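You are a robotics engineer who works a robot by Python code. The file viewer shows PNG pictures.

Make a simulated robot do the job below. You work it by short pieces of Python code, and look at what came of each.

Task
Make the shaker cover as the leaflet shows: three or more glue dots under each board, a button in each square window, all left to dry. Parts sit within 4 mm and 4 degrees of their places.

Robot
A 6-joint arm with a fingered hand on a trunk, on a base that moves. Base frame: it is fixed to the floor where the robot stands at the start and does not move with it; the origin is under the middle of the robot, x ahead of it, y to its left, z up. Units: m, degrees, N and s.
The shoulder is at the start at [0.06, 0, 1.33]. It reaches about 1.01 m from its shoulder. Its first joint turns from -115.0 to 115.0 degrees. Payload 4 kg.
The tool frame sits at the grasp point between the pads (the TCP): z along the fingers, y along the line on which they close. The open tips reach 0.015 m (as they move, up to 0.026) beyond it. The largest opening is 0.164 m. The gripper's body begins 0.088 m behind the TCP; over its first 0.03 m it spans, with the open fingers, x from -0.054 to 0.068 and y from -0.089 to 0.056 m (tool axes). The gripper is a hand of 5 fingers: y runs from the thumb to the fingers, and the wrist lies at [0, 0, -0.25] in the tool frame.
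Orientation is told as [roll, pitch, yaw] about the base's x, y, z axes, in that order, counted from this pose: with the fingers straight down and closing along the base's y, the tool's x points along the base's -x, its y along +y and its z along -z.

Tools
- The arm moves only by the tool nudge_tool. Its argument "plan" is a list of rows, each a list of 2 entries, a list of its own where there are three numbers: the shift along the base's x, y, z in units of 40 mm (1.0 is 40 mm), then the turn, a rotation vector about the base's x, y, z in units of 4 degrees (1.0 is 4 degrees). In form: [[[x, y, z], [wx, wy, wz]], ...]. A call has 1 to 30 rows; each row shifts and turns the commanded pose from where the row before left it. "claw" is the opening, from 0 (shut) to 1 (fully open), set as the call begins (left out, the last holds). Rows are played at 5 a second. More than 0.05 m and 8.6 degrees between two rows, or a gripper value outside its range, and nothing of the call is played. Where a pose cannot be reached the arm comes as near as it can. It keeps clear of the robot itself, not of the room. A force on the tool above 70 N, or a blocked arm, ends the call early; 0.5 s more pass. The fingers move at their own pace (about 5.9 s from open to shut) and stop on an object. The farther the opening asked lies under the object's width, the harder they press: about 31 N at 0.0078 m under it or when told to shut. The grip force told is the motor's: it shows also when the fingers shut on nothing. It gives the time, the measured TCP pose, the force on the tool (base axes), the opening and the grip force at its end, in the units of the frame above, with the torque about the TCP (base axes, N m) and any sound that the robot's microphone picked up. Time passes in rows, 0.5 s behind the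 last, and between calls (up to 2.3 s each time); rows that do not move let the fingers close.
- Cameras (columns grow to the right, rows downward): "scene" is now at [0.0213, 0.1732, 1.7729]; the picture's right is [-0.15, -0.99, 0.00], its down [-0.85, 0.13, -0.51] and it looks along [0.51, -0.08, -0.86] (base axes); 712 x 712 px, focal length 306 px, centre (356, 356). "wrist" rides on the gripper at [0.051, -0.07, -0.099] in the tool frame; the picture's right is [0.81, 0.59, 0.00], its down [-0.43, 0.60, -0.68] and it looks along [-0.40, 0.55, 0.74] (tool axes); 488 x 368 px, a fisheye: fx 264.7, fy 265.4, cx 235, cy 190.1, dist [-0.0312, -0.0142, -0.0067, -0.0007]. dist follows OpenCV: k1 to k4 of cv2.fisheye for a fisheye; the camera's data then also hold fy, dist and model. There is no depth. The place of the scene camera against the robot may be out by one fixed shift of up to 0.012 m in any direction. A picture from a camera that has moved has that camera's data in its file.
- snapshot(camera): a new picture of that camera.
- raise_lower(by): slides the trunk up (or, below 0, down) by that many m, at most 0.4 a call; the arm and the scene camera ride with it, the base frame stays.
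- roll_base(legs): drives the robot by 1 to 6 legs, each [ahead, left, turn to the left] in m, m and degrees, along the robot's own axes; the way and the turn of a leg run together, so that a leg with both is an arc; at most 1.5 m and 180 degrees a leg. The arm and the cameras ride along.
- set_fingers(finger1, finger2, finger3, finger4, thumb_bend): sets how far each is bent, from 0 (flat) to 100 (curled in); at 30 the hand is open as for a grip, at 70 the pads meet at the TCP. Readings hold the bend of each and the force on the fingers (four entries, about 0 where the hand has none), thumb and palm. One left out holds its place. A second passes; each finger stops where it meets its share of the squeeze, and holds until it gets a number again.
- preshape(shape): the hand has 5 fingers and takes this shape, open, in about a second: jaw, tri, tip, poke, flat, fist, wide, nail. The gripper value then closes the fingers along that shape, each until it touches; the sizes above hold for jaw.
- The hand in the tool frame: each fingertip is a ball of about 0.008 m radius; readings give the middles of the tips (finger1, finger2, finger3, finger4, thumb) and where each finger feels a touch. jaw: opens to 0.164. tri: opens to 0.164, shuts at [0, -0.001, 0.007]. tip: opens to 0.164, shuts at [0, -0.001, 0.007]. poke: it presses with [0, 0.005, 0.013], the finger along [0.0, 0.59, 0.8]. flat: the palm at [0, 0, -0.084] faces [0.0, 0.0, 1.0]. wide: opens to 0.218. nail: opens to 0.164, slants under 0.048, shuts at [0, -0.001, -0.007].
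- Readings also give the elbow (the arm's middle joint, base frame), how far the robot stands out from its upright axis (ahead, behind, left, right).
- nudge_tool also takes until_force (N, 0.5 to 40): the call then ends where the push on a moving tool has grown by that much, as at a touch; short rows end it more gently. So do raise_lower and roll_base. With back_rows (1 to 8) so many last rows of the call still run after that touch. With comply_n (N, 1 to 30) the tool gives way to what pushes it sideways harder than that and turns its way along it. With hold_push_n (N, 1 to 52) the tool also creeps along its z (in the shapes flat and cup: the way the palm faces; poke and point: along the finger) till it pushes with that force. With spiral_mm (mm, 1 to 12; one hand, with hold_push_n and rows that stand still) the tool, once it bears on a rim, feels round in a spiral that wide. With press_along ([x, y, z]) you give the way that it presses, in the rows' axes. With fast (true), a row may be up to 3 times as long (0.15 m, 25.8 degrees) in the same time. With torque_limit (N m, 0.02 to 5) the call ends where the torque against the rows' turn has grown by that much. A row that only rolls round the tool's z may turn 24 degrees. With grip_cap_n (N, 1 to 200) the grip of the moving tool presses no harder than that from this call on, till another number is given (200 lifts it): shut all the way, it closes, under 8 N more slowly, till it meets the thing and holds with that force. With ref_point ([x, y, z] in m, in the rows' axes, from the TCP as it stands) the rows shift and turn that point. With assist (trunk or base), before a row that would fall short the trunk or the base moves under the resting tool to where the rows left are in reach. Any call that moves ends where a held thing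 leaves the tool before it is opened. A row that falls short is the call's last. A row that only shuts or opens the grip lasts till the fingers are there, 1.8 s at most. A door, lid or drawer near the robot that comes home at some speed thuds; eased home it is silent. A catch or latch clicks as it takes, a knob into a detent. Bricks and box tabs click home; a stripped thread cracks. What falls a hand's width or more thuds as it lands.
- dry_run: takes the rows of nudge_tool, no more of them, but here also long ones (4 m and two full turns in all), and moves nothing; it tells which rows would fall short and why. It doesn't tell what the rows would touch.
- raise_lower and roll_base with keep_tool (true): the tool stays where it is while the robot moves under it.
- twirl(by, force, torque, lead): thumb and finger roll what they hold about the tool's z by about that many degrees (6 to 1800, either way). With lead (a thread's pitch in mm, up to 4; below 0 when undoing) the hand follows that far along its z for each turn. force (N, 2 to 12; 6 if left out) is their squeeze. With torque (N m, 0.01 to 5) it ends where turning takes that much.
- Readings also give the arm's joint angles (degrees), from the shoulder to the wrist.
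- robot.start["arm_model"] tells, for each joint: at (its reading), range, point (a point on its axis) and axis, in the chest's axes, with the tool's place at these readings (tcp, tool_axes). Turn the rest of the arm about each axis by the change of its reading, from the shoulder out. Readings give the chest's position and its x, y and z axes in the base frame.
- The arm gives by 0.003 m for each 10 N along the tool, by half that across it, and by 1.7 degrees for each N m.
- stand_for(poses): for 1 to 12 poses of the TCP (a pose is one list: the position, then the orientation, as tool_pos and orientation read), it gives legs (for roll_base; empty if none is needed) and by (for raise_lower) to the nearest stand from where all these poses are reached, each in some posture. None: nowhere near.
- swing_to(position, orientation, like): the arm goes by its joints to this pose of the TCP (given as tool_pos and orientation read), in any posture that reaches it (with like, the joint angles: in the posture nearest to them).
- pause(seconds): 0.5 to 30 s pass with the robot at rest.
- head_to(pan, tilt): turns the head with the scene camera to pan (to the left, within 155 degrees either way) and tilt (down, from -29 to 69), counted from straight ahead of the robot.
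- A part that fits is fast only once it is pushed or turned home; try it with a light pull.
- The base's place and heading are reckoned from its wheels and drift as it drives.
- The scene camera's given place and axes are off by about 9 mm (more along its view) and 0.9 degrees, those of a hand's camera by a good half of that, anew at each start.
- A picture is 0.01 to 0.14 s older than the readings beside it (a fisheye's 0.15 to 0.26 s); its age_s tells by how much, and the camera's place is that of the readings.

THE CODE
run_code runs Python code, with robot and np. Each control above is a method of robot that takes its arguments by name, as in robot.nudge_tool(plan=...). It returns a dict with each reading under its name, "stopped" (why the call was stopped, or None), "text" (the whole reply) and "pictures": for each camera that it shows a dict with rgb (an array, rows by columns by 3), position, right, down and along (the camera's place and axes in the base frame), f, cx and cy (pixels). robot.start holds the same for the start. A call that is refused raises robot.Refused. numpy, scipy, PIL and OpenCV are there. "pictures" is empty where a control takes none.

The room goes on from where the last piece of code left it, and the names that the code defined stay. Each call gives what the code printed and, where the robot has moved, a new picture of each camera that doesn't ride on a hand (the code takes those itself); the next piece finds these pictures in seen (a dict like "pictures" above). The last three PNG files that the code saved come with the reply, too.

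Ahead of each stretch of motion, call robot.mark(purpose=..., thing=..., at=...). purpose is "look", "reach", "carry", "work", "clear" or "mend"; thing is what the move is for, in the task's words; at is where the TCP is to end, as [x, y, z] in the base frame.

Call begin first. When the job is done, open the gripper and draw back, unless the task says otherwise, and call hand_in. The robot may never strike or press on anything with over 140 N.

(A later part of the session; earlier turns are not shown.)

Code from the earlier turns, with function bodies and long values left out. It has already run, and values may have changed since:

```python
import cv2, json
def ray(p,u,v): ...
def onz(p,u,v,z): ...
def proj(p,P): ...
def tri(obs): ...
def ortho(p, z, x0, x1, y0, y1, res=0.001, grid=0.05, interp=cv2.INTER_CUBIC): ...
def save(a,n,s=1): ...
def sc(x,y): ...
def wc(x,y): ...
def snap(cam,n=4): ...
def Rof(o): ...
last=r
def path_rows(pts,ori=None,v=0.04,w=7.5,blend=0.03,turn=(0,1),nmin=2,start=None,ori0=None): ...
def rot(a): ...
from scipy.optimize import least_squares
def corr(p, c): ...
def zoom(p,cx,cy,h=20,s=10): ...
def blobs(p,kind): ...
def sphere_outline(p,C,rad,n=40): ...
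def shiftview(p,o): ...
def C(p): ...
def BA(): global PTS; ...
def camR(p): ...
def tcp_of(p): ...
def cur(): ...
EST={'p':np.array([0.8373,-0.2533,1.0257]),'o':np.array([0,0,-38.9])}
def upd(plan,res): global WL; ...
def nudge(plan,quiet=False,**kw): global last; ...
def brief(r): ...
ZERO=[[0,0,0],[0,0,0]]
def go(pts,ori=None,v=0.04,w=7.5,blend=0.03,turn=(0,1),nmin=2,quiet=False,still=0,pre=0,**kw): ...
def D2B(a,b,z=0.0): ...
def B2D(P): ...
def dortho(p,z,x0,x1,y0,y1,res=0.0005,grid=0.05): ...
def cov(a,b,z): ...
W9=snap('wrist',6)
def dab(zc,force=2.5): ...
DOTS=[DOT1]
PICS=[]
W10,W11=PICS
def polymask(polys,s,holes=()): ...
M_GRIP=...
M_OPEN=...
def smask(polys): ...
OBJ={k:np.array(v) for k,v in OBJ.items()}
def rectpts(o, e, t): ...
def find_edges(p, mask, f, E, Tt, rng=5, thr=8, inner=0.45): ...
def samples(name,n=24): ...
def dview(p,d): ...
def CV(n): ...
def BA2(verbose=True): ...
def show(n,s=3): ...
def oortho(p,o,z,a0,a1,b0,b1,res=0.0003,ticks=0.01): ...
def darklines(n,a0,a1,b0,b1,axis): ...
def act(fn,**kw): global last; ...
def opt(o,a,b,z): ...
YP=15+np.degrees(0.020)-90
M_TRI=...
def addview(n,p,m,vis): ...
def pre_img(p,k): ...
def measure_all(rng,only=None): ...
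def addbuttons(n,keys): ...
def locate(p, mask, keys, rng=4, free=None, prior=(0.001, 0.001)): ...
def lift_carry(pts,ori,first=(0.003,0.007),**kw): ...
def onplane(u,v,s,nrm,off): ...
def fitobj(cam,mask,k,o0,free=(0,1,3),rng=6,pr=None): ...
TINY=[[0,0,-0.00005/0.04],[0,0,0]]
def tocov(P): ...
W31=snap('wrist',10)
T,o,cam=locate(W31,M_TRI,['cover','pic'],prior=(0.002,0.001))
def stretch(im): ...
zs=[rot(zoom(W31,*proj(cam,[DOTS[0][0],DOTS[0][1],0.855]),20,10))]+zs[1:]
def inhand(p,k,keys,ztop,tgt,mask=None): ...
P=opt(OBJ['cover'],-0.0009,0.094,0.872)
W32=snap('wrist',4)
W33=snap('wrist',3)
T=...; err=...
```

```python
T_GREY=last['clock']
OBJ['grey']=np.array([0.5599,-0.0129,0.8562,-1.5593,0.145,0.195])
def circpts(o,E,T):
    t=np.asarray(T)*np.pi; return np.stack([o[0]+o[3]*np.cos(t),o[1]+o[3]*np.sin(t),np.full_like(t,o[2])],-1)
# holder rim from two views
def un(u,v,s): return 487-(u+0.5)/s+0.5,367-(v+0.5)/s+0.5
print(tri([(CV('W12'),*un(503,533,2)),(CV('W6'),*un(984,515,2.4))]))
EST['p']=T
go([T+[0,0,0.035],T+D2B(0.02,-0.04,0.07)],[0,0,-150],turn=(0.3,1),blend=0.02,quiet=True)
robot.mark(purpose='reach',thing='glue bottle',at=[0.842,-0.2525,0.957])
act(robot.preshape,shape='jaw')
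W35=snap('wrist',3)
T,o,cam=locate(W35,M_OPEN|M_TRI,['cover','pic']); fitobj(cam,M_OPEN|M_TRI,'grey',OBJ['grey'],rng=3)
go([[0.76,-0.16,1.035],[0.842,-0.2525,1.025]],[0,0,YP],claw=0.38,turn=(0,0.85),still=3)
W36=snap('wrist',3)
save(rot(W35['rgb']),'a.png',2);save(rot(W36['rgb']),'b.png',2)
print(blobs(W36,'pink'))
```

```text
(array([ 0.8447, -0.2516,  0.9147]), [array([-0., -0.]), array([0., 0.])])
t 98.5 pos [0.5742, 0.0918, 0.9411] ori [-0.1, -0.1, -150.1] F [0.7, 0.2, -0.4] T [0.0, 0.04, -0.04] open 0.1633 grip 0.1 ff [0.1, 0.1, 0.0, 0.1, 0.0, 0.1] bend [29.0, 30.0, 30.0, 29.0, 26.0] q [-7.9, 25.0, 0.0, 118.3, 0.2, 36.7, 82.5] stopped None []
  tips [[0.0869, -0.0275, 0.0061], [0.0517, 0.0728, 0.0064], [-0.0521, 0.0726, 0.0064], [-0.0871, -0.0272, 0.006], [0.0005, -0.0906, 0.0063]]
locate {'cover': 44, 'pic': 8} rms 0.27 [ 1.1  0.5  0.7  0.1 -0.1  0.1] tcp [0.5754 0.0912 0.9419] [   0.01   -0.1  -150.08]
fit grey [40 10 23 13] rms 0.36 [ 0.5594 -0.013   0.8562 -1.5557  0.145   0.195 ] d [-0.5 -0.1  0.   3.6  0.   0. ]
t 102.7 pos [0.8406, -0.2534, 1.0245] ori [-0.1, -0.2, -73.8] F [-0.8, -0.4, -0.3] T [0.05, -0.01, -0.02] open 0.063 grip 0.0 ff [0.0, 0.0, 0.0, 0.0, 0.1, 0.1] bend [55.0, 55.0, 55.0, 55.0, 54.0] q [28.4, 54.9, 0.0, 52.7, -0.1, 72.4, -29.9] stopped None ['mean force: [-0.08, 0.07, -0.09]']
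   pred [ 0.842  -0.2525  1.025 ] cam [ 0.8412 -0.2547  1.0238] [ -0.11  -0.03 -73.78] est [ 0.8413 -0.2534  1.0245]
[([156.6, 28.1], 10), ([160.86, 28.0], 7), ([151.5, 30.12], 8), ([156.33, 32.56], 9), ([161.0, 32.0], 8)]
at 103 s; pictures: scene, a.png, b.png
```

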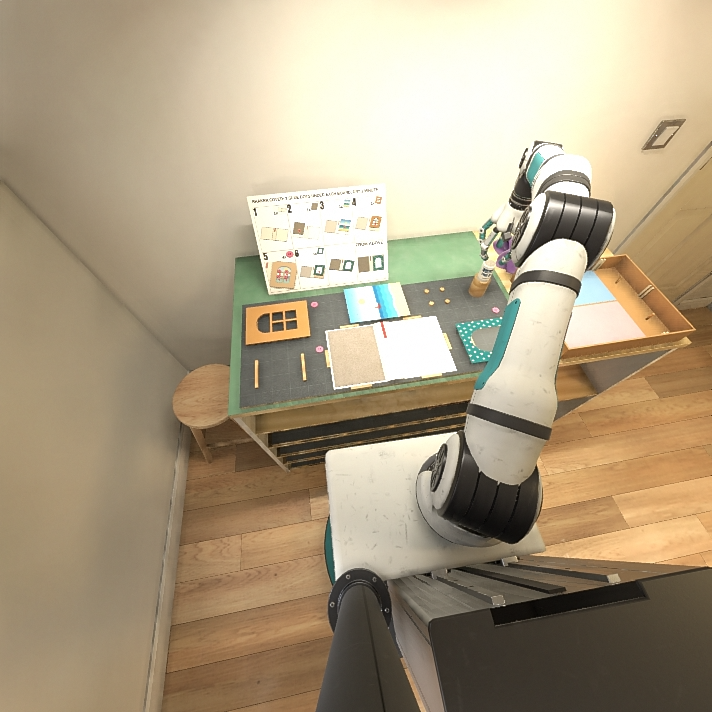

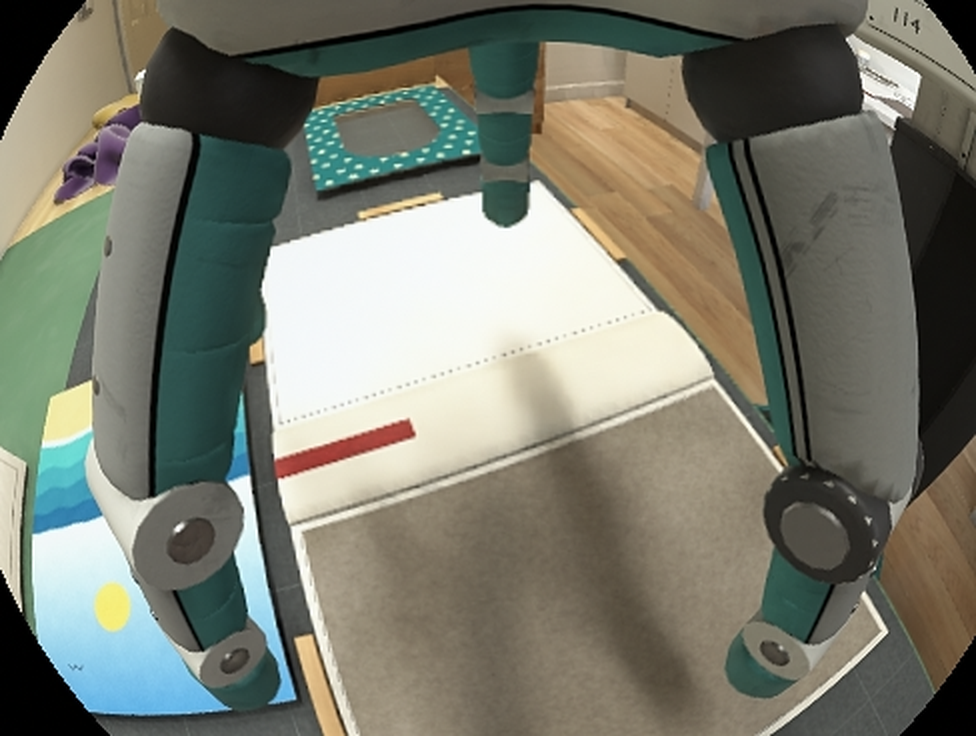

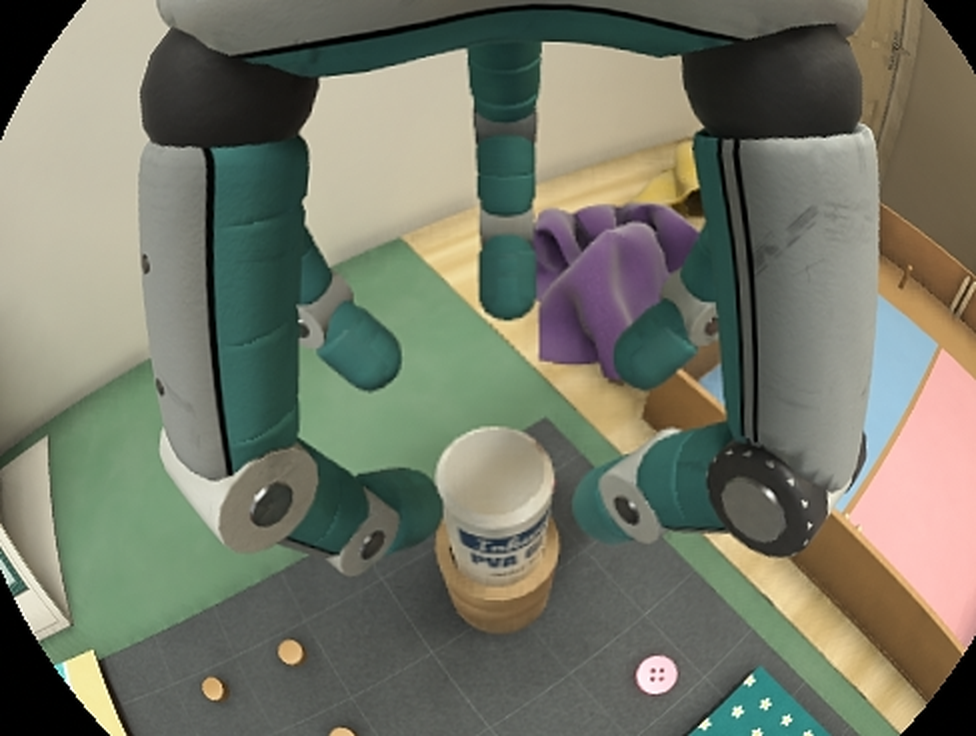

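```python
print(tri([(C(W36),*un(494,466,2)),(CV('W3'),175+354/6,50+527/6),(CV('W2'),160+(1069-720)/6,88+558/6)]))
HOLD=np.array([0.8440,-0.2515])
go([[*HOLD,1.0],[*HOLD,0.957]],v=0.02,blend=0.01,claw=0.33)
nudge([ZERO]*7,claw=0.0,grip_cap_n=8)
def bottle_off():
    t=np.array(last['fingertips'])[:,:2]
    s=least_squares(lambda x:np.linalg.norm(t-x[:2],axis=1)-x[2],[0,0,0.025]).x
    return Rof(EST['o'])@np.r_[s[:2],0],s[2]
OFF,rr=bottle_off(); print(OFF,rr,EST['p']+OFF)
W37=snap('wrist',3)
save(rot(W37['rgb']),'a.png',2)
```

```text
(array([ 0.8436, -0.2514,  0.9788]), [array([-0.2, -0.5]), array([0.5, 0.8]), array([-0.5, -0.2])])
t 104.2 pos [0.8442, -0.2498, 0.9565] ori [-0.2, -0.1, -73.8] F [-0.2, -0.3, 0.9] T [0.02, 0.02, 0.03] open 0.054 grip 0.1 ff [0.1, 0.0, 0.1, 0.0, 0.0, 0.1] bend [57.0, 57.0, 57.0, 57.0, 57.0] q [28.1, 59.6, 0.0, 54.1, -0.1, 66.3, -29.7] stopped None []
   pred [ 0.844  -0.2515  0.957 ] cam [ 0.8444 -0.2525  0.9562] [ -0.08  -0.18 -73.85] est [ 0.8441 -0.2514  0.9568]
t 106.8 pos [0.8442, -0.2497, 0.9564] ori [-0.1, -0.2, -73.8] F [-0.2, 0.1, -0.4] T [0.01, 0.0, 0.0] open 0.0328 grip 7.7 ff [7.4, 6.4, 7.4, 6.8, 7.2, 0.0] bend [62.0, 62.0, 62.0, 62.0, 62.0] q [28.1, 59.6, 0.0, 54.2, -0.1, 66.2, -29.6] stopped None ['mean force: [-0.06, -0.11, 0.12]', 'touch: [[0.018, -0.0052, 0.0079], [0.0109, 0.016, 0.0051], [-0.0114, 0.015, 0.0067], [-0.0173, -0.0052, 0.0067], [0.0015, -0.0189, 0.0068]]']
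   pred [ 0.8441 -0.2514  0.9568] cam [ 0.8443 -0.2523  0.9561] [ -0.07  -0.18 -73.85] est [ 0.8442 -0.2513  0.9566]
[ 0.0005  0.0001 -0.    ] 0.024667765875538813 [ 0.8447 -0.2511  0.9566]
at 107 s; pictures: scene, a.png
```

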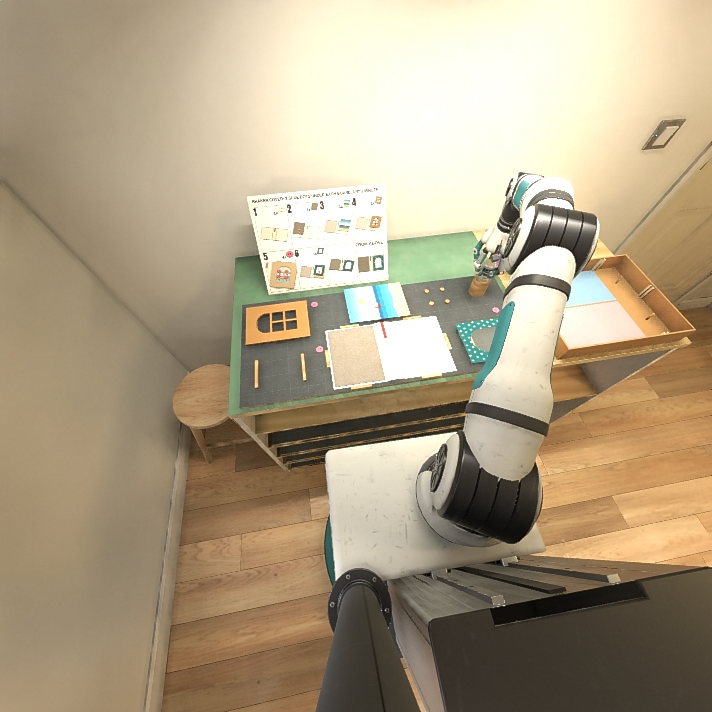

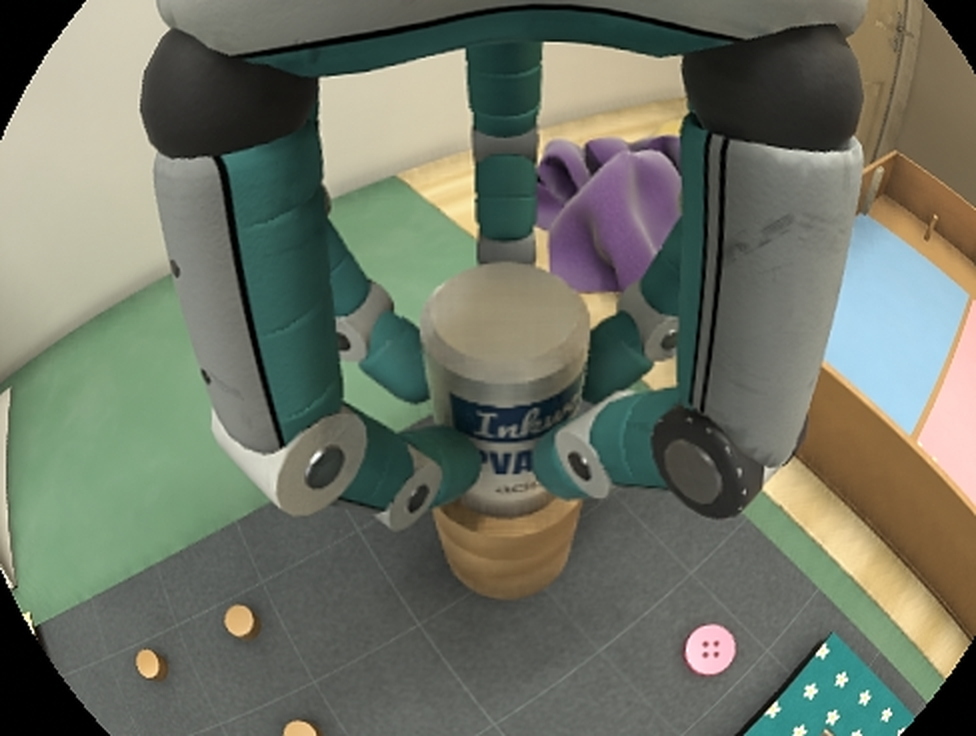

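```python
def glue_round(pts,zc,name):
    global PICS,DOTS
    PICS=[];DOTS=[]
    for i,(a,b) in enumerate(pts):
        P=opt(OBJ['cover'],a,b,zc+0.011)-OFF
        if i==0:
            robot.mark(purpose='carry',thing='glue bottle',at=P.tolist())
            e=EST['p'].copy()
            go([[e[0],e[1],1.05],[*(e[:2]*0.65+P[:2]*0.35),1.04],P+[0,0,0.02],P],blend=0.025,v=0.032,quiet=True,still=1)
            robot.mark(purpose='work',thing='glue dots for the '+name,at=[P[0],P[1],zc])
        else:
            robot.mark(purpose='work',thing='glue dots for the '+name,at=[P[0],P[1],zc])
            go([EST['p']+[0,0,0.018],P+[0,0,0.007],P],blend=0.012,v=0.032,pre=3,quiet=True,still=1)
        assert not last['stopped'],last['stopped']
        PICS.append(snap('wrist',2))
        DOTS.append(dab(zc))
        assert last['stopped'] and abs(EST['p'][2]-zc)<0.004
PGR=EST['p'].copy()
glue_round([(-0.062,-0.1425),(-0.062,-0.0625),(0.062,-0.0625),(0.062,-0.1425)],0.9452,'picture')
save(np.vstack([np.hstack([rot(p['rgb']) for p in PICS[:2]]),np.hstack([rot(p['rgb']) for p in PICS[2:]])]),'a.png',1.5)
PICS2=PICS;DOTS2=DOTS
```

```text
dab t 112.9 [ 0.553  -0.1187  0.9463] [-0.7, 0.1, 0.1] stopped in row 7:  2
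dab t 116.7 [ 0.5285 -0.0442  0.9465] [0.4, 0.4, 0.7] stopped in row 7:  2
dab t 121.0 [ 0.6495 -0.0091  0.9458] [0.0, -0.1, 0.2] stopped in row 7:  2
dab t 125.5 [ 0.6704 -0.0862  0.9463] [0.2, -1.0, -0.1] stopped in row 7:  2
at 125 s; pictures: scene, a.png
```

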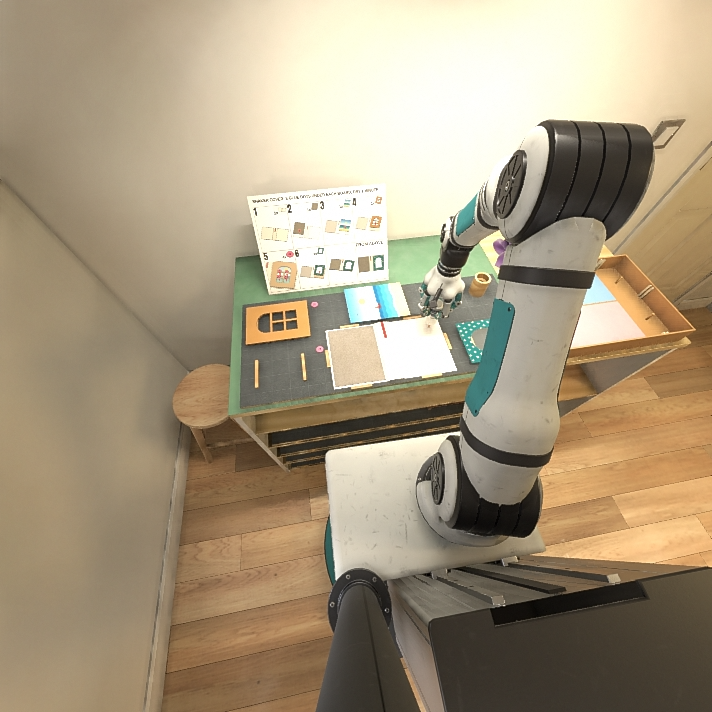

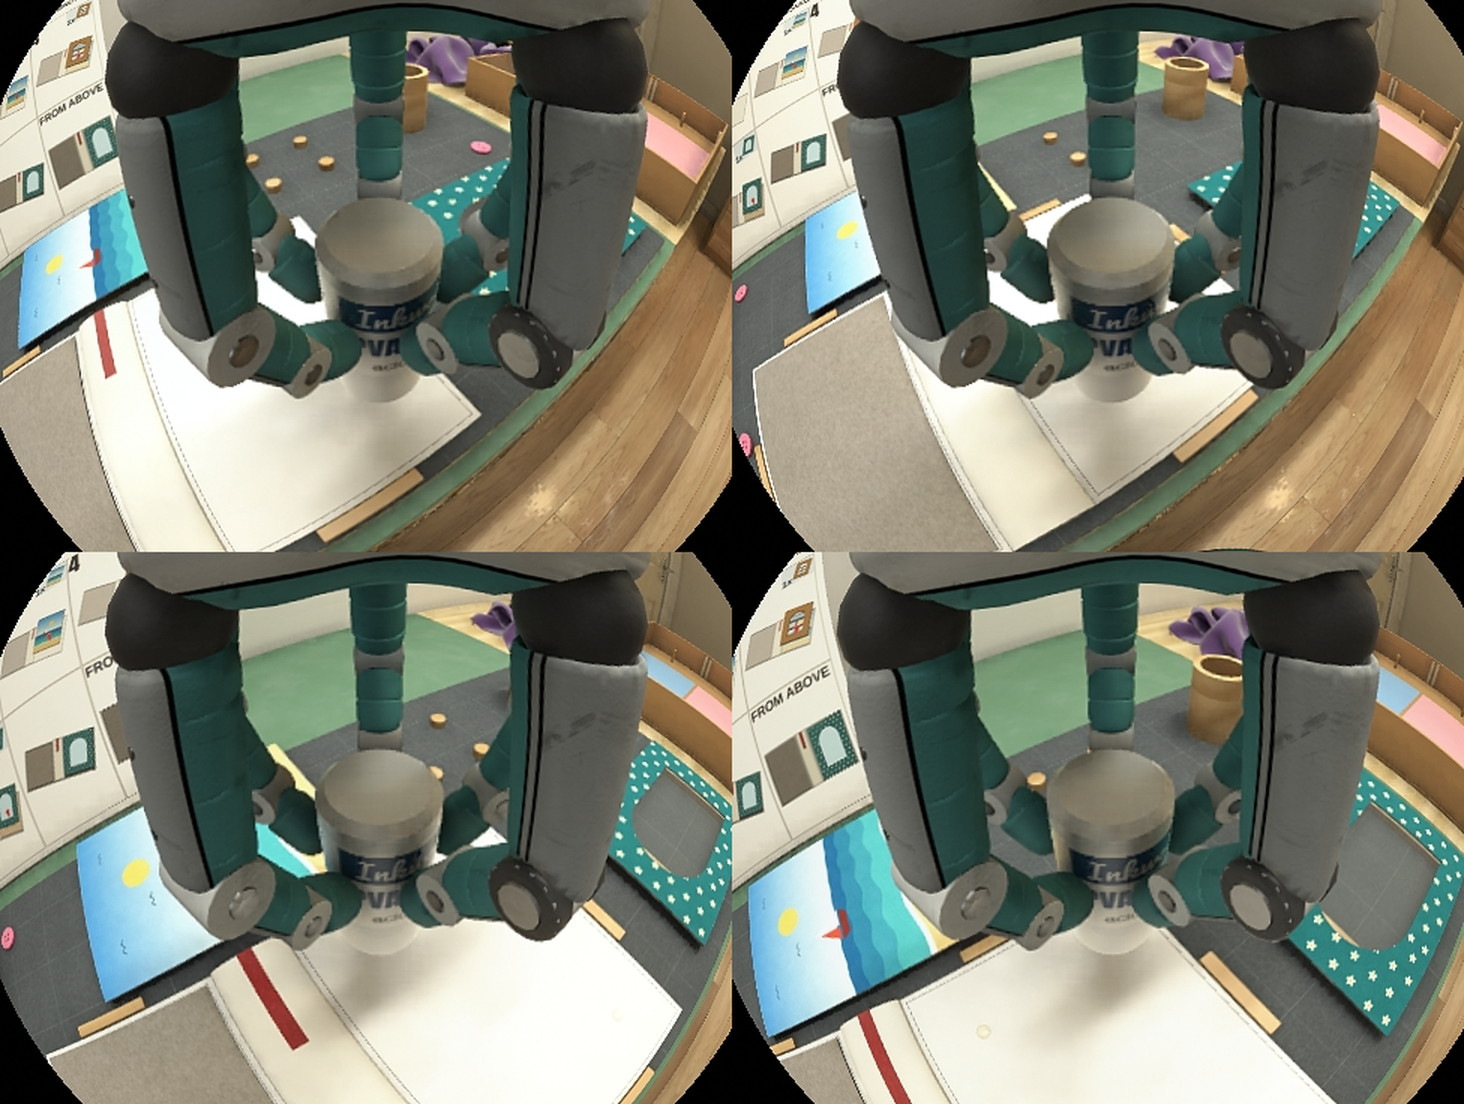

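```python
def feat(p,cam,k,h=16):
    q=proj(cam,PTS[k]); u,v=int(round(q[0])),int(round(q[1]))
    if u<h or v<h or u>487-h or v>367-h: return None
    a=p['rgb'][v-h:v+h+1,u-h:u+h+1].astype(float); R=a[...,0]
    top=np.median(R[h-3:h+4,h-3:h+4]); 
    if top<140: return None
    m=(R>top*0.85)&(a[...,0]-a[...,1 if k[0]=='b' else 2]>12)
    m=cv2.morphologyEx(m.astype(np.uint8),cv2.MORPH_CLOSE,np.ones((5,5),np.uint8))
    n,lab,st,ce=cv2.connectedComponentsWithStats(m)
    if n<2: return None
    i=1+np.argmax(st[1:,4]); c=ce[i]+[u-h,v-h]
    return c if np.linalg.norm(c-q)<6 else None
def locpts(p,keys):
    cam=C(p); fs={k:feat(p,cam,k) for k in keys}; fs={k:v for k,v in fs.items() if v is not None}
    s=least_squares(lambda x:np.r_[np.ravel([(proj(dview(cam,x),PTS[k])-v)/0.4 for k,v in fs.items()]),x[:3]/0.001,x[3:]/0.0007],np.zeros(6),x_scale=0.001)
    T,o=tcp_of(dview(p,s.x)); print('locpts',list(fs),np.round(s.x*1000,1),T,np.round(o,2),'rms %.2f'%np.sqrt(np.mean(s.fun**2))); return T,o
TG,_=locpts(W37,['p0','p1','b3'])
def bottle_over():
    robot.mark(purpose='carry',thing='glue bottle',at=TG.tolist())
    e=EST['p'].copy()
    go([e+[0,0,0.04],[*(e[:2]*0.35+TG[:2]*0.65),1.035],[TG[0],TG[1],1.03],[TG[0],TG[1],1.015]],blend=0.03,v=0.035,pre=3,still=2)
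    p=snap('wrist',2); T,o=locpts(p,['p0','p1','p3','b3']); EST['p']=T
    return p
W38=bottle_over()
o=OBJ['cover']
ims=[]
for p in (PICS2[2],PICS2[0],W9,W11):
    T_,o_,cam=locate(p,M_GRIP,['cover','pic'])
    ims.append(oortho(cam,o,0.850,0.24,0.33,-0.12,0.2,0.0004))
ims.append(oortho(C(W38),o,0.850,0.24,0.33,-0.12,0.2,0.0004))
save(np.vstack(ims),'a.png');save(rot(W38['rgb']),'b.png',2)
```

```text
locpts ['p0', 'p1', 'b3'] [-0.6  1.   0.1  0.1  0.1  0.3] [ 0.8437 -0.2513  0.9562] [ -0.08  -0.17 -73.84] rms 0.49
t 129.3 pos [0.8431, -0.2515, 1.0149] ori [-0.1, -0.2, -73.8] F [0.1, -0.3, -0.9] T [0.01, 0.0, -0.03] open 0.0332 grip 7.5 ff [8.2, 6.1, 7.8, 7.2, 8.6, 0.0] bend [62.0, 62.0, 62.0, 62.0, 62.0] q [28.2, 55.7, 0.0, 52.6, -0.1, 71.6, -29.7] stopped None ['mean force: [0.14, 0.18, -1.09]', 'touch: [[0.019, -0.0062, 0.0074], [0.0115, 0.0161, 0.0059], [-0.0108, 0.0151, 0.0068], [-0.0173, -0.006, 0.0056], [0.0005, -0.0189, 0.006]]']
   pred [ 0.8437 -0.2513  1.015 ] cam [ 0.8443 -0.2529  1.0145] [ -0.09  -0.08 -73.74] est [ 0.8437 -0.2518  1.0148]
locpts ['p0', 'p1', 'b3'] [-0.1  1.1 -0.4  0.1  0.   0.1] [ 0.8442 -0.2518  1.0141] [ -0.09  -0.07 -73.74] rms 0.41
locate {'cover': 25, 'pic': 56} rms 0.21 [ 0.1  0.3 -0.3 -0.1  0.3  0. ] tcp [ 0.6473 -0.0101  0.9566] [ -0.18  -0.12 -73.83]
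locate {'cover': 19, 'pic': 77} rms 0.34 [-0.5  1.7  0.   0.7 -0.1 -0. ] tcp [ 0.5508 -0.1188  0.9557] [ -0.09  -0.11 -73.81]
locate {'cover': 18, 'pic': 34} rms 0.23 [ 0.3 -0.7  0.  -0.4  0.   0.1] tcp [0.5929 0.182  0.9717] [  0.03  -0.14 -38.95]
locate {'cover': 57, 'pic': 49} rms 0.20 [-0.4 -0.1  0.3  0.1  0.1 -0.2] tcp [0.4963 0.0706 0.9688] [ -0.01  -0.13 -38.89]
at 129 s; pictures: scene, a.png, b.png
```

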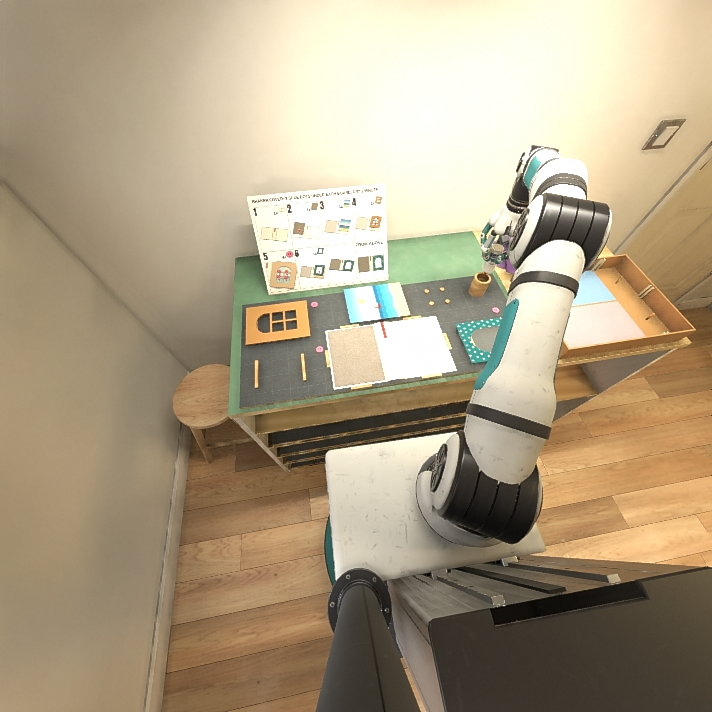

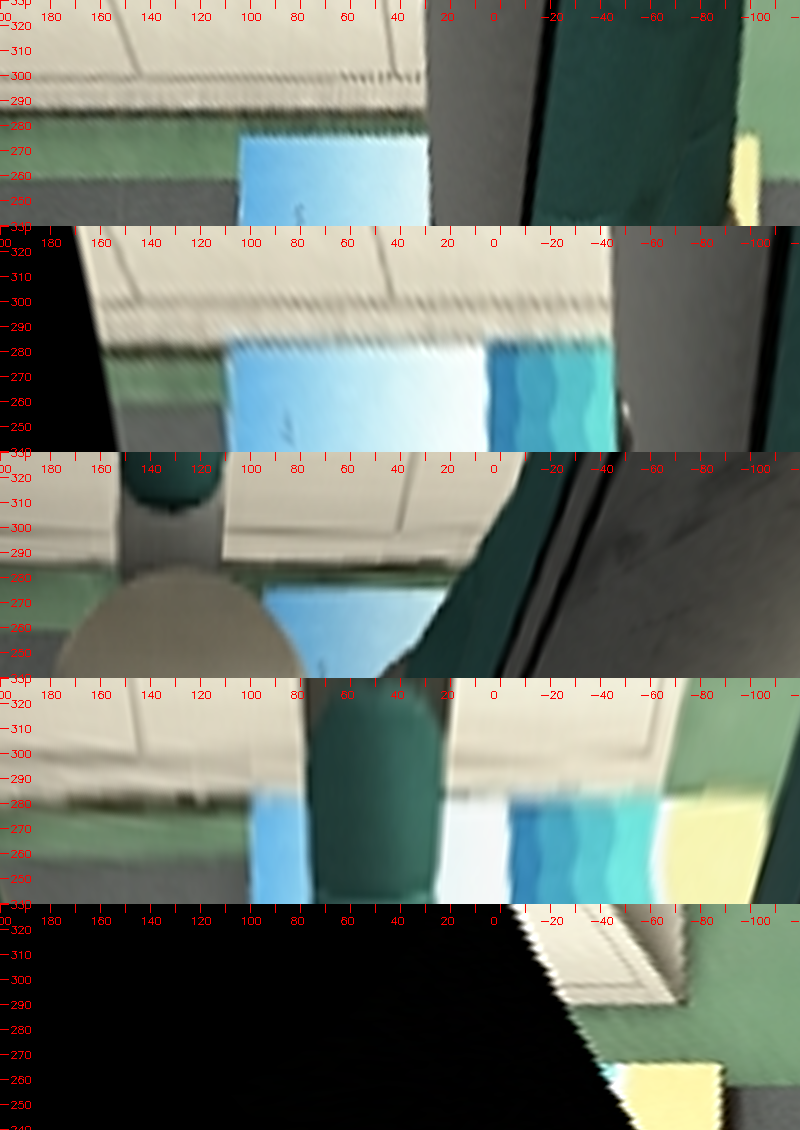

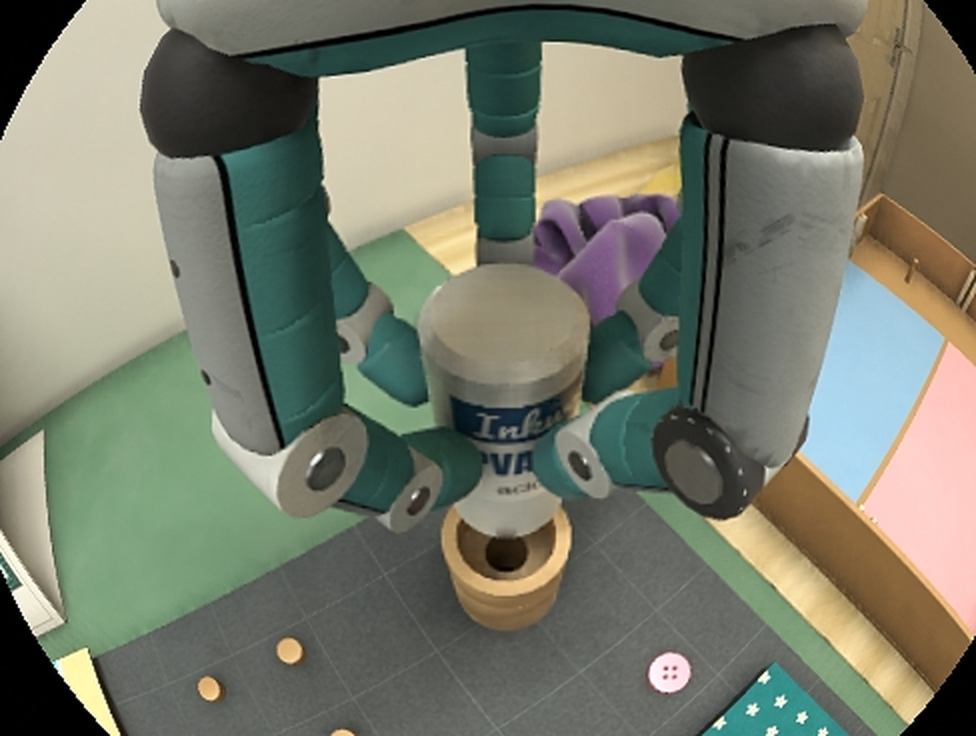

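```python
def bottle_in():
    go([[TG[0],TG[1],1.003],[TG[0],TG[1],TG[2]]],v=0.005,blend=0.005,until_force=4)
    assert EST['p'][2]<0.9595,EST['p']
    robot.mark(purpose='clear',thing='glue bottle',at=[TG[0],TG[1],1.03])
    act(robot.preshape,shape='tri')
bottle_in()
P=opt(OBJ['pic'],0.0095,0,0.882)
robot.mark(purpose='reach',thing='picture board',at=opt(OBJ['pic'],0.014,0,0.866).tolist())
go([EST['p']+[0,0,0.07],EST['p']+D2B(-0.01,0.15,0.06),P+[0,0,0.05],P],[0,0,YP],blend=0.03,v=0.035,still=3)
print(last['fingertips'])
W39=snap('wrist',4)
T,o,cam=locate(W39,M_TRI,['cover','pic'],prior=(0.0015,0.001)); print(tocov(T),T[2])
save(rot(W39['rgb']),'a.png',2.4)
```

```text
t 132.6 pos [0.842, -0.2504, 0.957] ori [-0.1, -0.2, -73.8] F [0.0, 0.2, -0.7] T [-0.04, 0.01, -0.01] open 0.0331 grip 7.3 ff [7.7, 6.3, 7.8, 7.4, 8.3, 0.1] bend [62.0, 62.0, 62.0, 62.0, 62.0] q [28.1, 59.3, 0.0, 54.5, -0.1, 66.2, -29.6] stopped None ['touch: [[0.0186, -0.0054, 0.0079], [0.0114, 0.0156, 0.0057], [-0.0104, 0.0142, 0.0071], [-0.0167, -0.0069, 0.0063], [0.0009, -0.0192, 0.0067]]']
   pred [ 0.8437 -0.2513  0.9562] cam [ 0.8441 -0.2519  0.9584] [  0.03  -0.1  -73.83] est [ 0.8435 -0.2512  0.9567]
t 133.5 pos [0.8418, -0.2503, 0.9576] ori [-0.1, -0.2, -73.8] F [0.4, -0.5, 0.1] T [0.02, -0.02, 0.02] open 0.1544 grip 0.0 ff [0.0, 0.0, 0.1, 0.0, 0.0, 0.0] bend [13.0, 33.0, 33.0, 14.0, 33.0] q [28.1, 59.3, 0.0, 54.4, -0.1, 66.3, -29.6] stopped None []
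  tips [[0.1031, -0.0346, -0.0027], [0.0492, 0.0675, 0.0092], [-0.0491, 0.0683, 0.0096], [-0.1035, -0.0339, -0.0045], [0.0006, -0.0852, 0.0083]]
t 138.2 pos [0.7594, 0.0912, 0.8822] ori [-0.1, -0.2, -73.8] F [-0.2, 0.6, -0.8] T [-0.03, 0.01, 0.02] open 0.1634 grip 0.0 ff [0.1, 0.0, 0.0, 0.1, 0.1, 0.0] bend [0.0, 30.0, 30.0, 6.0, 30.0] q [-1.5, 52.7, 0.0, 79.1, -0.1, 48.3, 0.0] stopped None ['mean force: [0.17, 0.04, -0.12]']
   pred [0.7608 0.0883 0.882 ] cam [0.7602 0.0896 0.8815] [ -0.13  -0.13 -73.75] est [0.7602 0.0895 0.8819]
[[0.1119, -0.0365, -0.0103], [0.0532, 0.0715, 0.0067], [-0.0523, 0.0722, 0.0072], [-0.1091, -0.0351, -0.0072], [0.0011, -0.0898, 0.0081]]
locate {'cover': 7, 'pic': 51} rms 0.29 [-0.3  0.8  0.4  0.2 -0.1  0.2] tcp [0.76   0.0905 0.8819] [ -0.12  -0.12 -73.74]
[0.196  0.0026] 0.8818932523155931
at 138 s; pictures: scene, a.png
```

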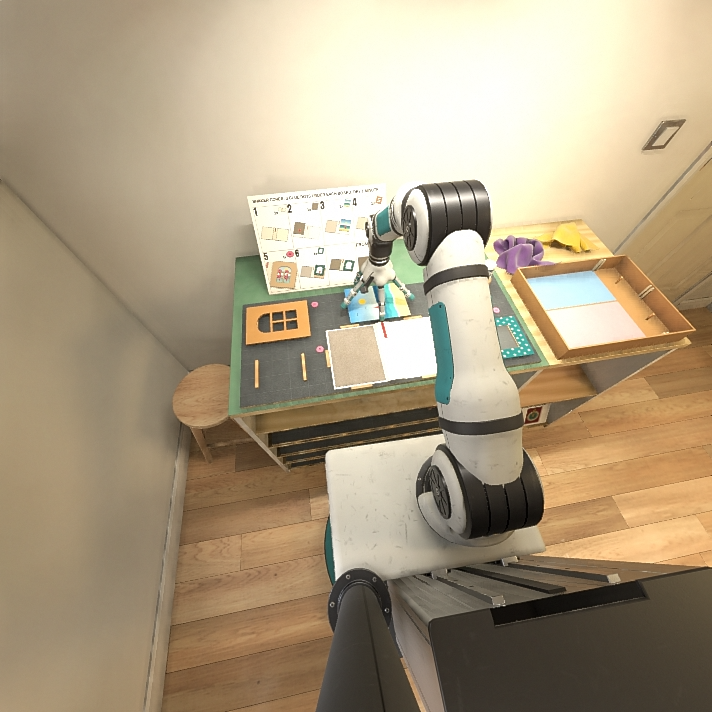

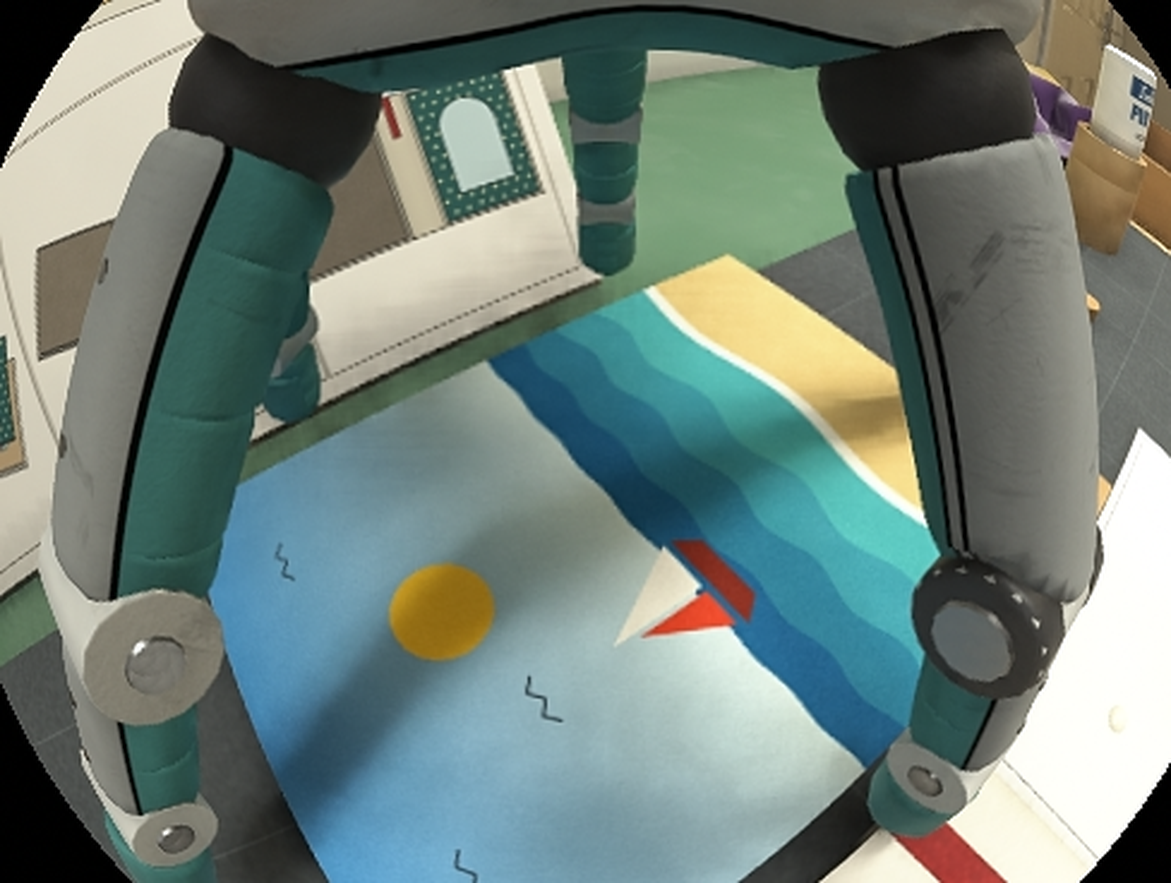

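```python
EST['p']=T
way=[(0.1962,0.002,0.878),(0.1965,0.0013,0.8745),(0.1972,0.001,0.8727),(0.1985,0.0008,0.8718),(0.1998,0.0006,0.8708),(0.2008,0.0005,0.8695)]+[(0.2008,0.0005,0.8695-0.001*i) for i in range(1,8)]
Ps=[T]+[opt(OBJ['cover'],*w_) for w_ in way]
rows=[[list((Ps[i+1]-Ps[i])/0.04),[0,0,0]] for i in range(len(way))]
nudge(rows,until_force=3.5)
print(last['fingertips'])
W40=snap('wrist',3)
T,o,cam=locate(W40,M_TRI,['cover'],prior=(0.001,0.001)); print(tocov(T),T[2])
g=fitobj(cam,M_TRI,'pic',OBJ['pic'])
save(rot(W40['rgb']),'a.png',2.4)
```

```text
t 140.2 pos [0.7649, 0.0875, 0.8695] ori [-0.2, -0.2, -73.8] F [-0.5, -0.8, 0.3] T [0.0, 0.01, -0.02] open 0.1636 grip 0.0 ff [0.0, 0.0, 0.0, 0.0, 0.1, 0.1] bend [0.0, 30.0, 30.0, 6.0, 30.0] q [-1.2, 54.4, 0.0, 77.5, -0.1, 48.2, -0.3] stopped stopped in row 7: the force on the tool changed by as much as was asked; the commanded pose now lies on the row's line, as far along as the tool got ["stopped in row 7: the force on the tool changed by as much as was asked; the commanded pose now lies on the row's line, as far along as the tool got"]
   pred [0.7652 0.0898 0.8625] cam [0.7655 0.0872 0.8711] [ -0.18  -0.13 -73.82] est [0.7652 0.0873 0.8703]
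[[0.1119, -0.0365, -0.0103], [0.0532, 0.0715, 0.0067], [-0.0523, 0.0722, 0.0072], [-0.1091, -0.0351, -0.0072], [-0.0003, -0.089, 0.0074]]
locate {'cover': 5} rms 0.23 [-0.6 -0.2  0.2 -0.1  0.1 -0.1] tcp [0.7649 0.087  0.8713] [ -0.18  -0.13 -73.82]
[ 0.1997 -0.0021] 0.8712610311191157
fit pic [23  5  6 17] rms 0.28 [ 0.7515 -0.1124  0.8617  0.0246  0.1455  0.195 ] d [ 3.3 -0.5  0.   3.9  0.   0. ]
at 140 s; pictures: scene, a.png
```

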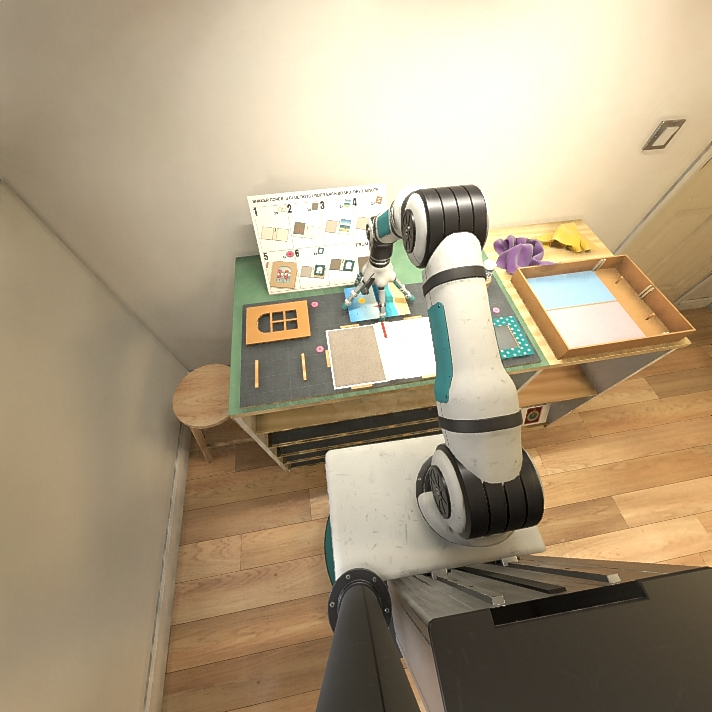

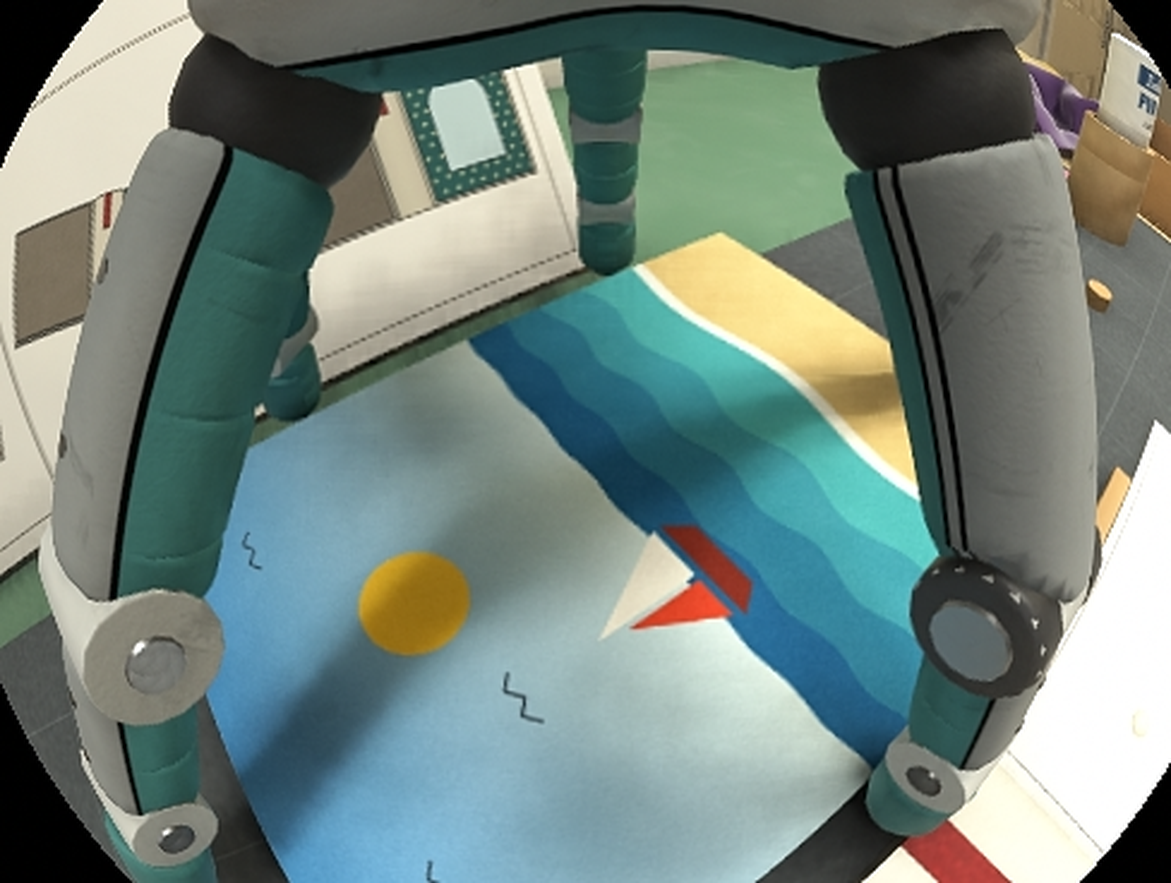

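```python
OBJ['pic']=g; EST['p']=T
ds=[(0.0012,0,0),(0.001,0,-0.0006),(0.0003,0,-0.001)]+[(0,0,-0.001)]*7
nudge([[list(D2B(*d)/0.04),[0,0,0]] for d in ds],until_force=3.5)
print(last['fingertips'])
W41=snap('wrist',3)
T,o,cam=locate(W41,M_TRI,['cover'],prior=(0.001,0.001)); print(tocov(T),T[2])
g=fitobj(cam,M_TRI,'pic',OBJ['pic'])
save(rot(W41['rgb']),'a.png',2.4)
```

```text
t 143.1 pos [0.7678, 0.0888, 0.8643] ori [-0.8, -0.3, -73.7] F [-0.7, -0.5, 2.6] T [-0.07, 0.15, -0.03] open 0.1638 grip 0.1 ff [0.0, 0.0, 0.1, 0.0, 1.8, 0.0] bend [0.0, 30.0, 30.0, 6.0, 30.0] q [-1.2, 56.0, 0.0, 75.7, -0.2, 49.0, -0.4] stopped stopped in row 10: the force on the tool changed by as much as was asked; the commanded pose now lies on the row's line, as far along as the tool got ['touch: [-, -, -, -, [-0.0005, -0.0891, 0.0131]]', "stopped in row 10: the force on the tool changed by as much as was asked; the commanded pose now lies on the row's line, as far along as the tool got"]
   pred [0.7673 0.0876 0.8627] cam [0.7671 0.0872 0.8646] [ -0.74  -0.18 -73.87] est [0.7674 0.088  0.8644]
[[0.1119, -0.0365, -0.0103], [0.0532, 0.0715, 0.0067], [-0.0523, 0.0722, 0.0072], [-0.1091, -0.0351, -0.0072], [-0.0004, -0.0897, 0.0069]]
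locate {'cover': 2} rms 0.40 [ 0.8  0.2 -0.2  0.1 -0.1  0.2] tcp [0.7679 0.0875 0.8643] [ -0.73  -0.17 -73.86]
[ 0.2027 -0.0025] 0.8643375469757114
fit pic [20  4  3 16] rms 0.27 [ 0.7557 -0.1121  0.8617  0.0271  0.1455  0.195 ] d [4.2 0.3 0.  2.6 0.  0. ]
at 143 s; pictures: scene, a.png
```

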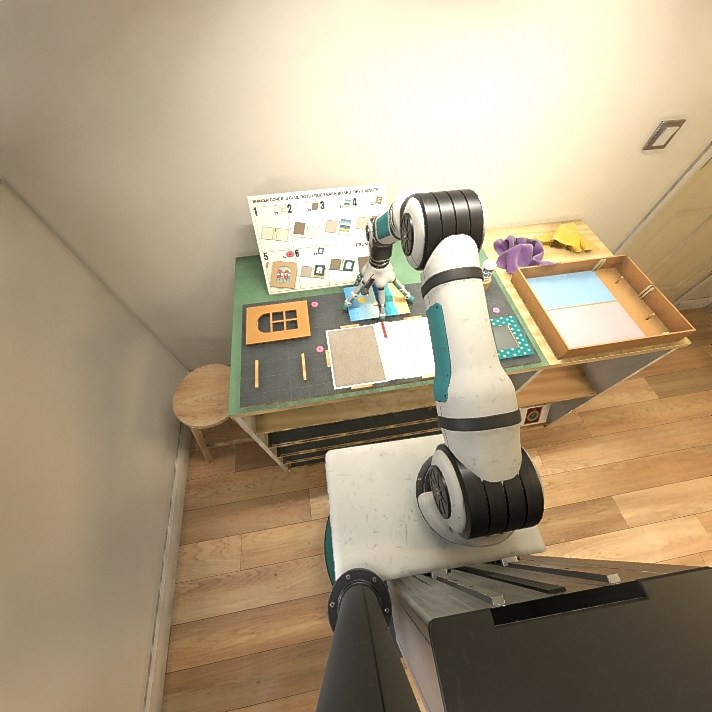

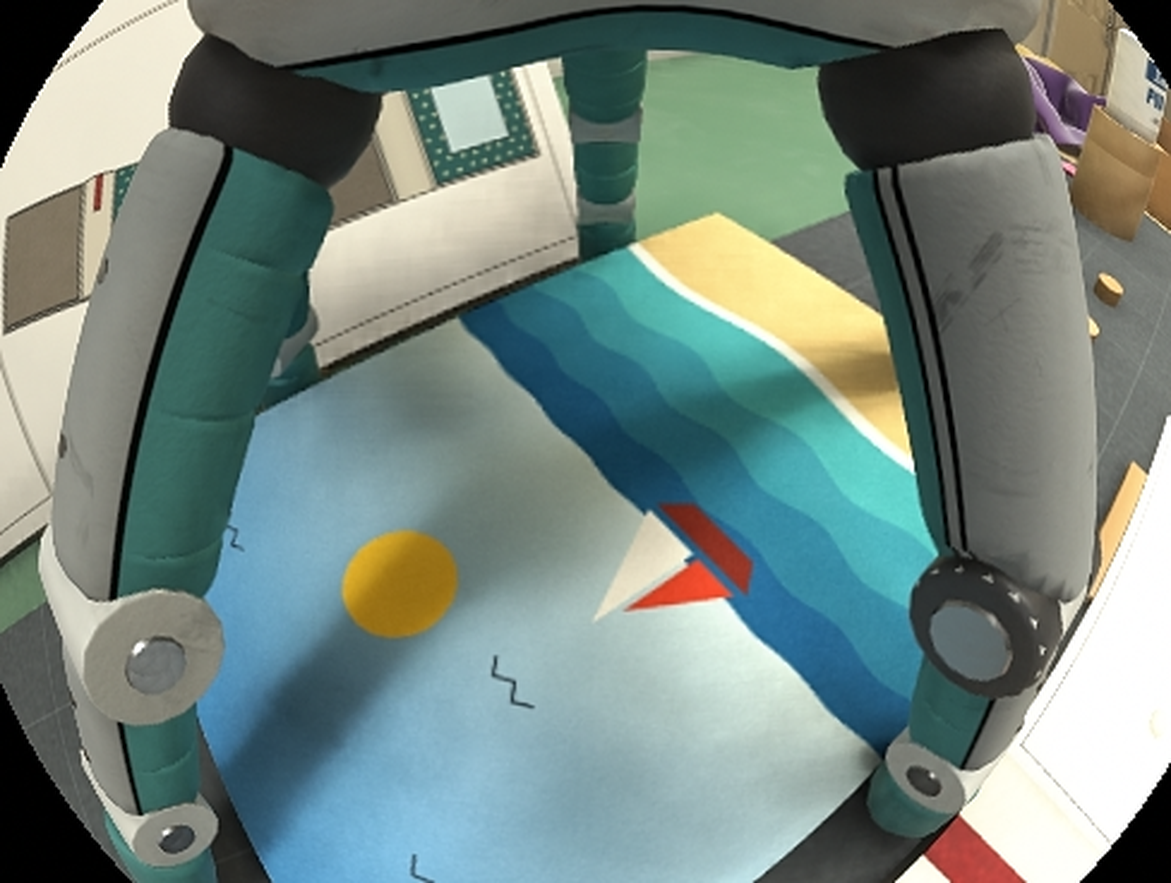

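```python
EST['p']=T
def board_close():
    for i in range(4):
        nudge([TINY],claw=0.93,grip_cap_n=5)
        if last['finger forces'][4]>=3.5: break
    act(robot.set_fingers,finger1=0,finger4=0)
def board_lift(name,P):
    robot.mark(purpose='carry',thing=name,at=list(map(float,P)))
    nudge([[[0,0,d/0.04],[0,0,0]] for d in (0.0015,0.002,0.003,0.004)]+[ZERO]*1)
    print(last['fingertips'])
board_close()
if max(last['finger forces'][0],last['finger forces'][3])<0.6:
    board_lift('picture board',opt(OBJ['cover'],0,-0.111,0.872))
W42=snap('wrist',3)
save(np.hstack([rot(W41['rgb']),rot(W42['rgb'])]),'a.png',1.6)
```

```text
t 144.2 pos [0.7682, 0.0887, 0.8644] ori [-0.6, 0.1, -73.8] F [0.7, 0.3, 1.7] T [-0.06, 0.18, -0.02] open 0.1587 grip 4.5 ff [0.2, 2.2, 2.7, 0.0, 7.0, 0.0] bend [13.0, 32.0, 32.0, 15.0, 31.0] q [-1.0, 55.9, 0.0, 75.9, 0.3, 48.7, -0.8] stopped None ['touch: [-, [0.0496, 0.0631, 0.0019], [-0.0503, 0.0647, 0.0023], -, [-0.0004, -0.0842, 0.006]]']
   pred [0.7679 0.0875 0.8643] cam [0.7684 0.0882 0.8641] [ -0.6    0.13 -73.69] est [0.768  0.0878 0.8643]
t 145.2 pos [0.7682, 0.0887, 0.8641] ori [-0.5, 0.1, -73.8] F [0.9, 0.3, 1.7] T [0.0, 0.14, -0.07] open 0.1038 grip 5.1 ff [0.0, 2.2, 2.3, 0.0, 5.9, 0.0] bend [13.0, 32.0, 32.0, 14.0, 32.0] q [-1.0, 55.9, 0.0, 75.9, 0.3, 48.6, -0.8] stopped None ['mean force: [0.57, 0.16, 2.25]', 'touch: [-, [0.0496, 0.0619, 0.0032], [-0.0498, 0.0628, 0.0019], -, [0.0009, -0.0844, 0.006]]']
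  tips [[0.1047, -0.0342, -0.006], [0.0502, 0.0683, 0.0076], [-0.0503, 0.0702, 0.0075], [-0.1045, -0.0336, -0.0044], [0.0, -0.0877, 0.0055]]
t 146.2 pos [0.7688, 0.0896, 0.8736] ori [-0.1, 0.2, -73.7] F [-0.4, -0.1, 0.1] T [-0.02, 0.01, 0.0] open 0.1042 grip 3.9 ff [0.1, 2.1, 2.2, 0.0, 4.3, 0.0] bend [13.0, 32.0, 32.0, 14.0, 32.0] q [-1.0, 54.6, 0.0, 76.7, 0.3, 48.9, -0.8] stopped None ['touch: [-, [0.0497, 0.0621, 0.002], [-0.0496, 0.0626, 0.0013], -, [0.0003, -0.0819, 0.0032]]']
   pred [0.7681 0.088  0.8747] cam [0.7678 0.0876 0.8744] [ -0.16   0.05 -73.71] est [0.7682 0.0882 0.8744]
[[0.1059, -0.0357, -0.0043], [0.0502, 0.0683, 0.0076], [-0.0503, 0.0702, 0.0075], [-0.1045, -0.0336, -0.0044], [-0.0003, -0.0889, 0.0067]]
at 146 s; pictures: scene, a.png
```

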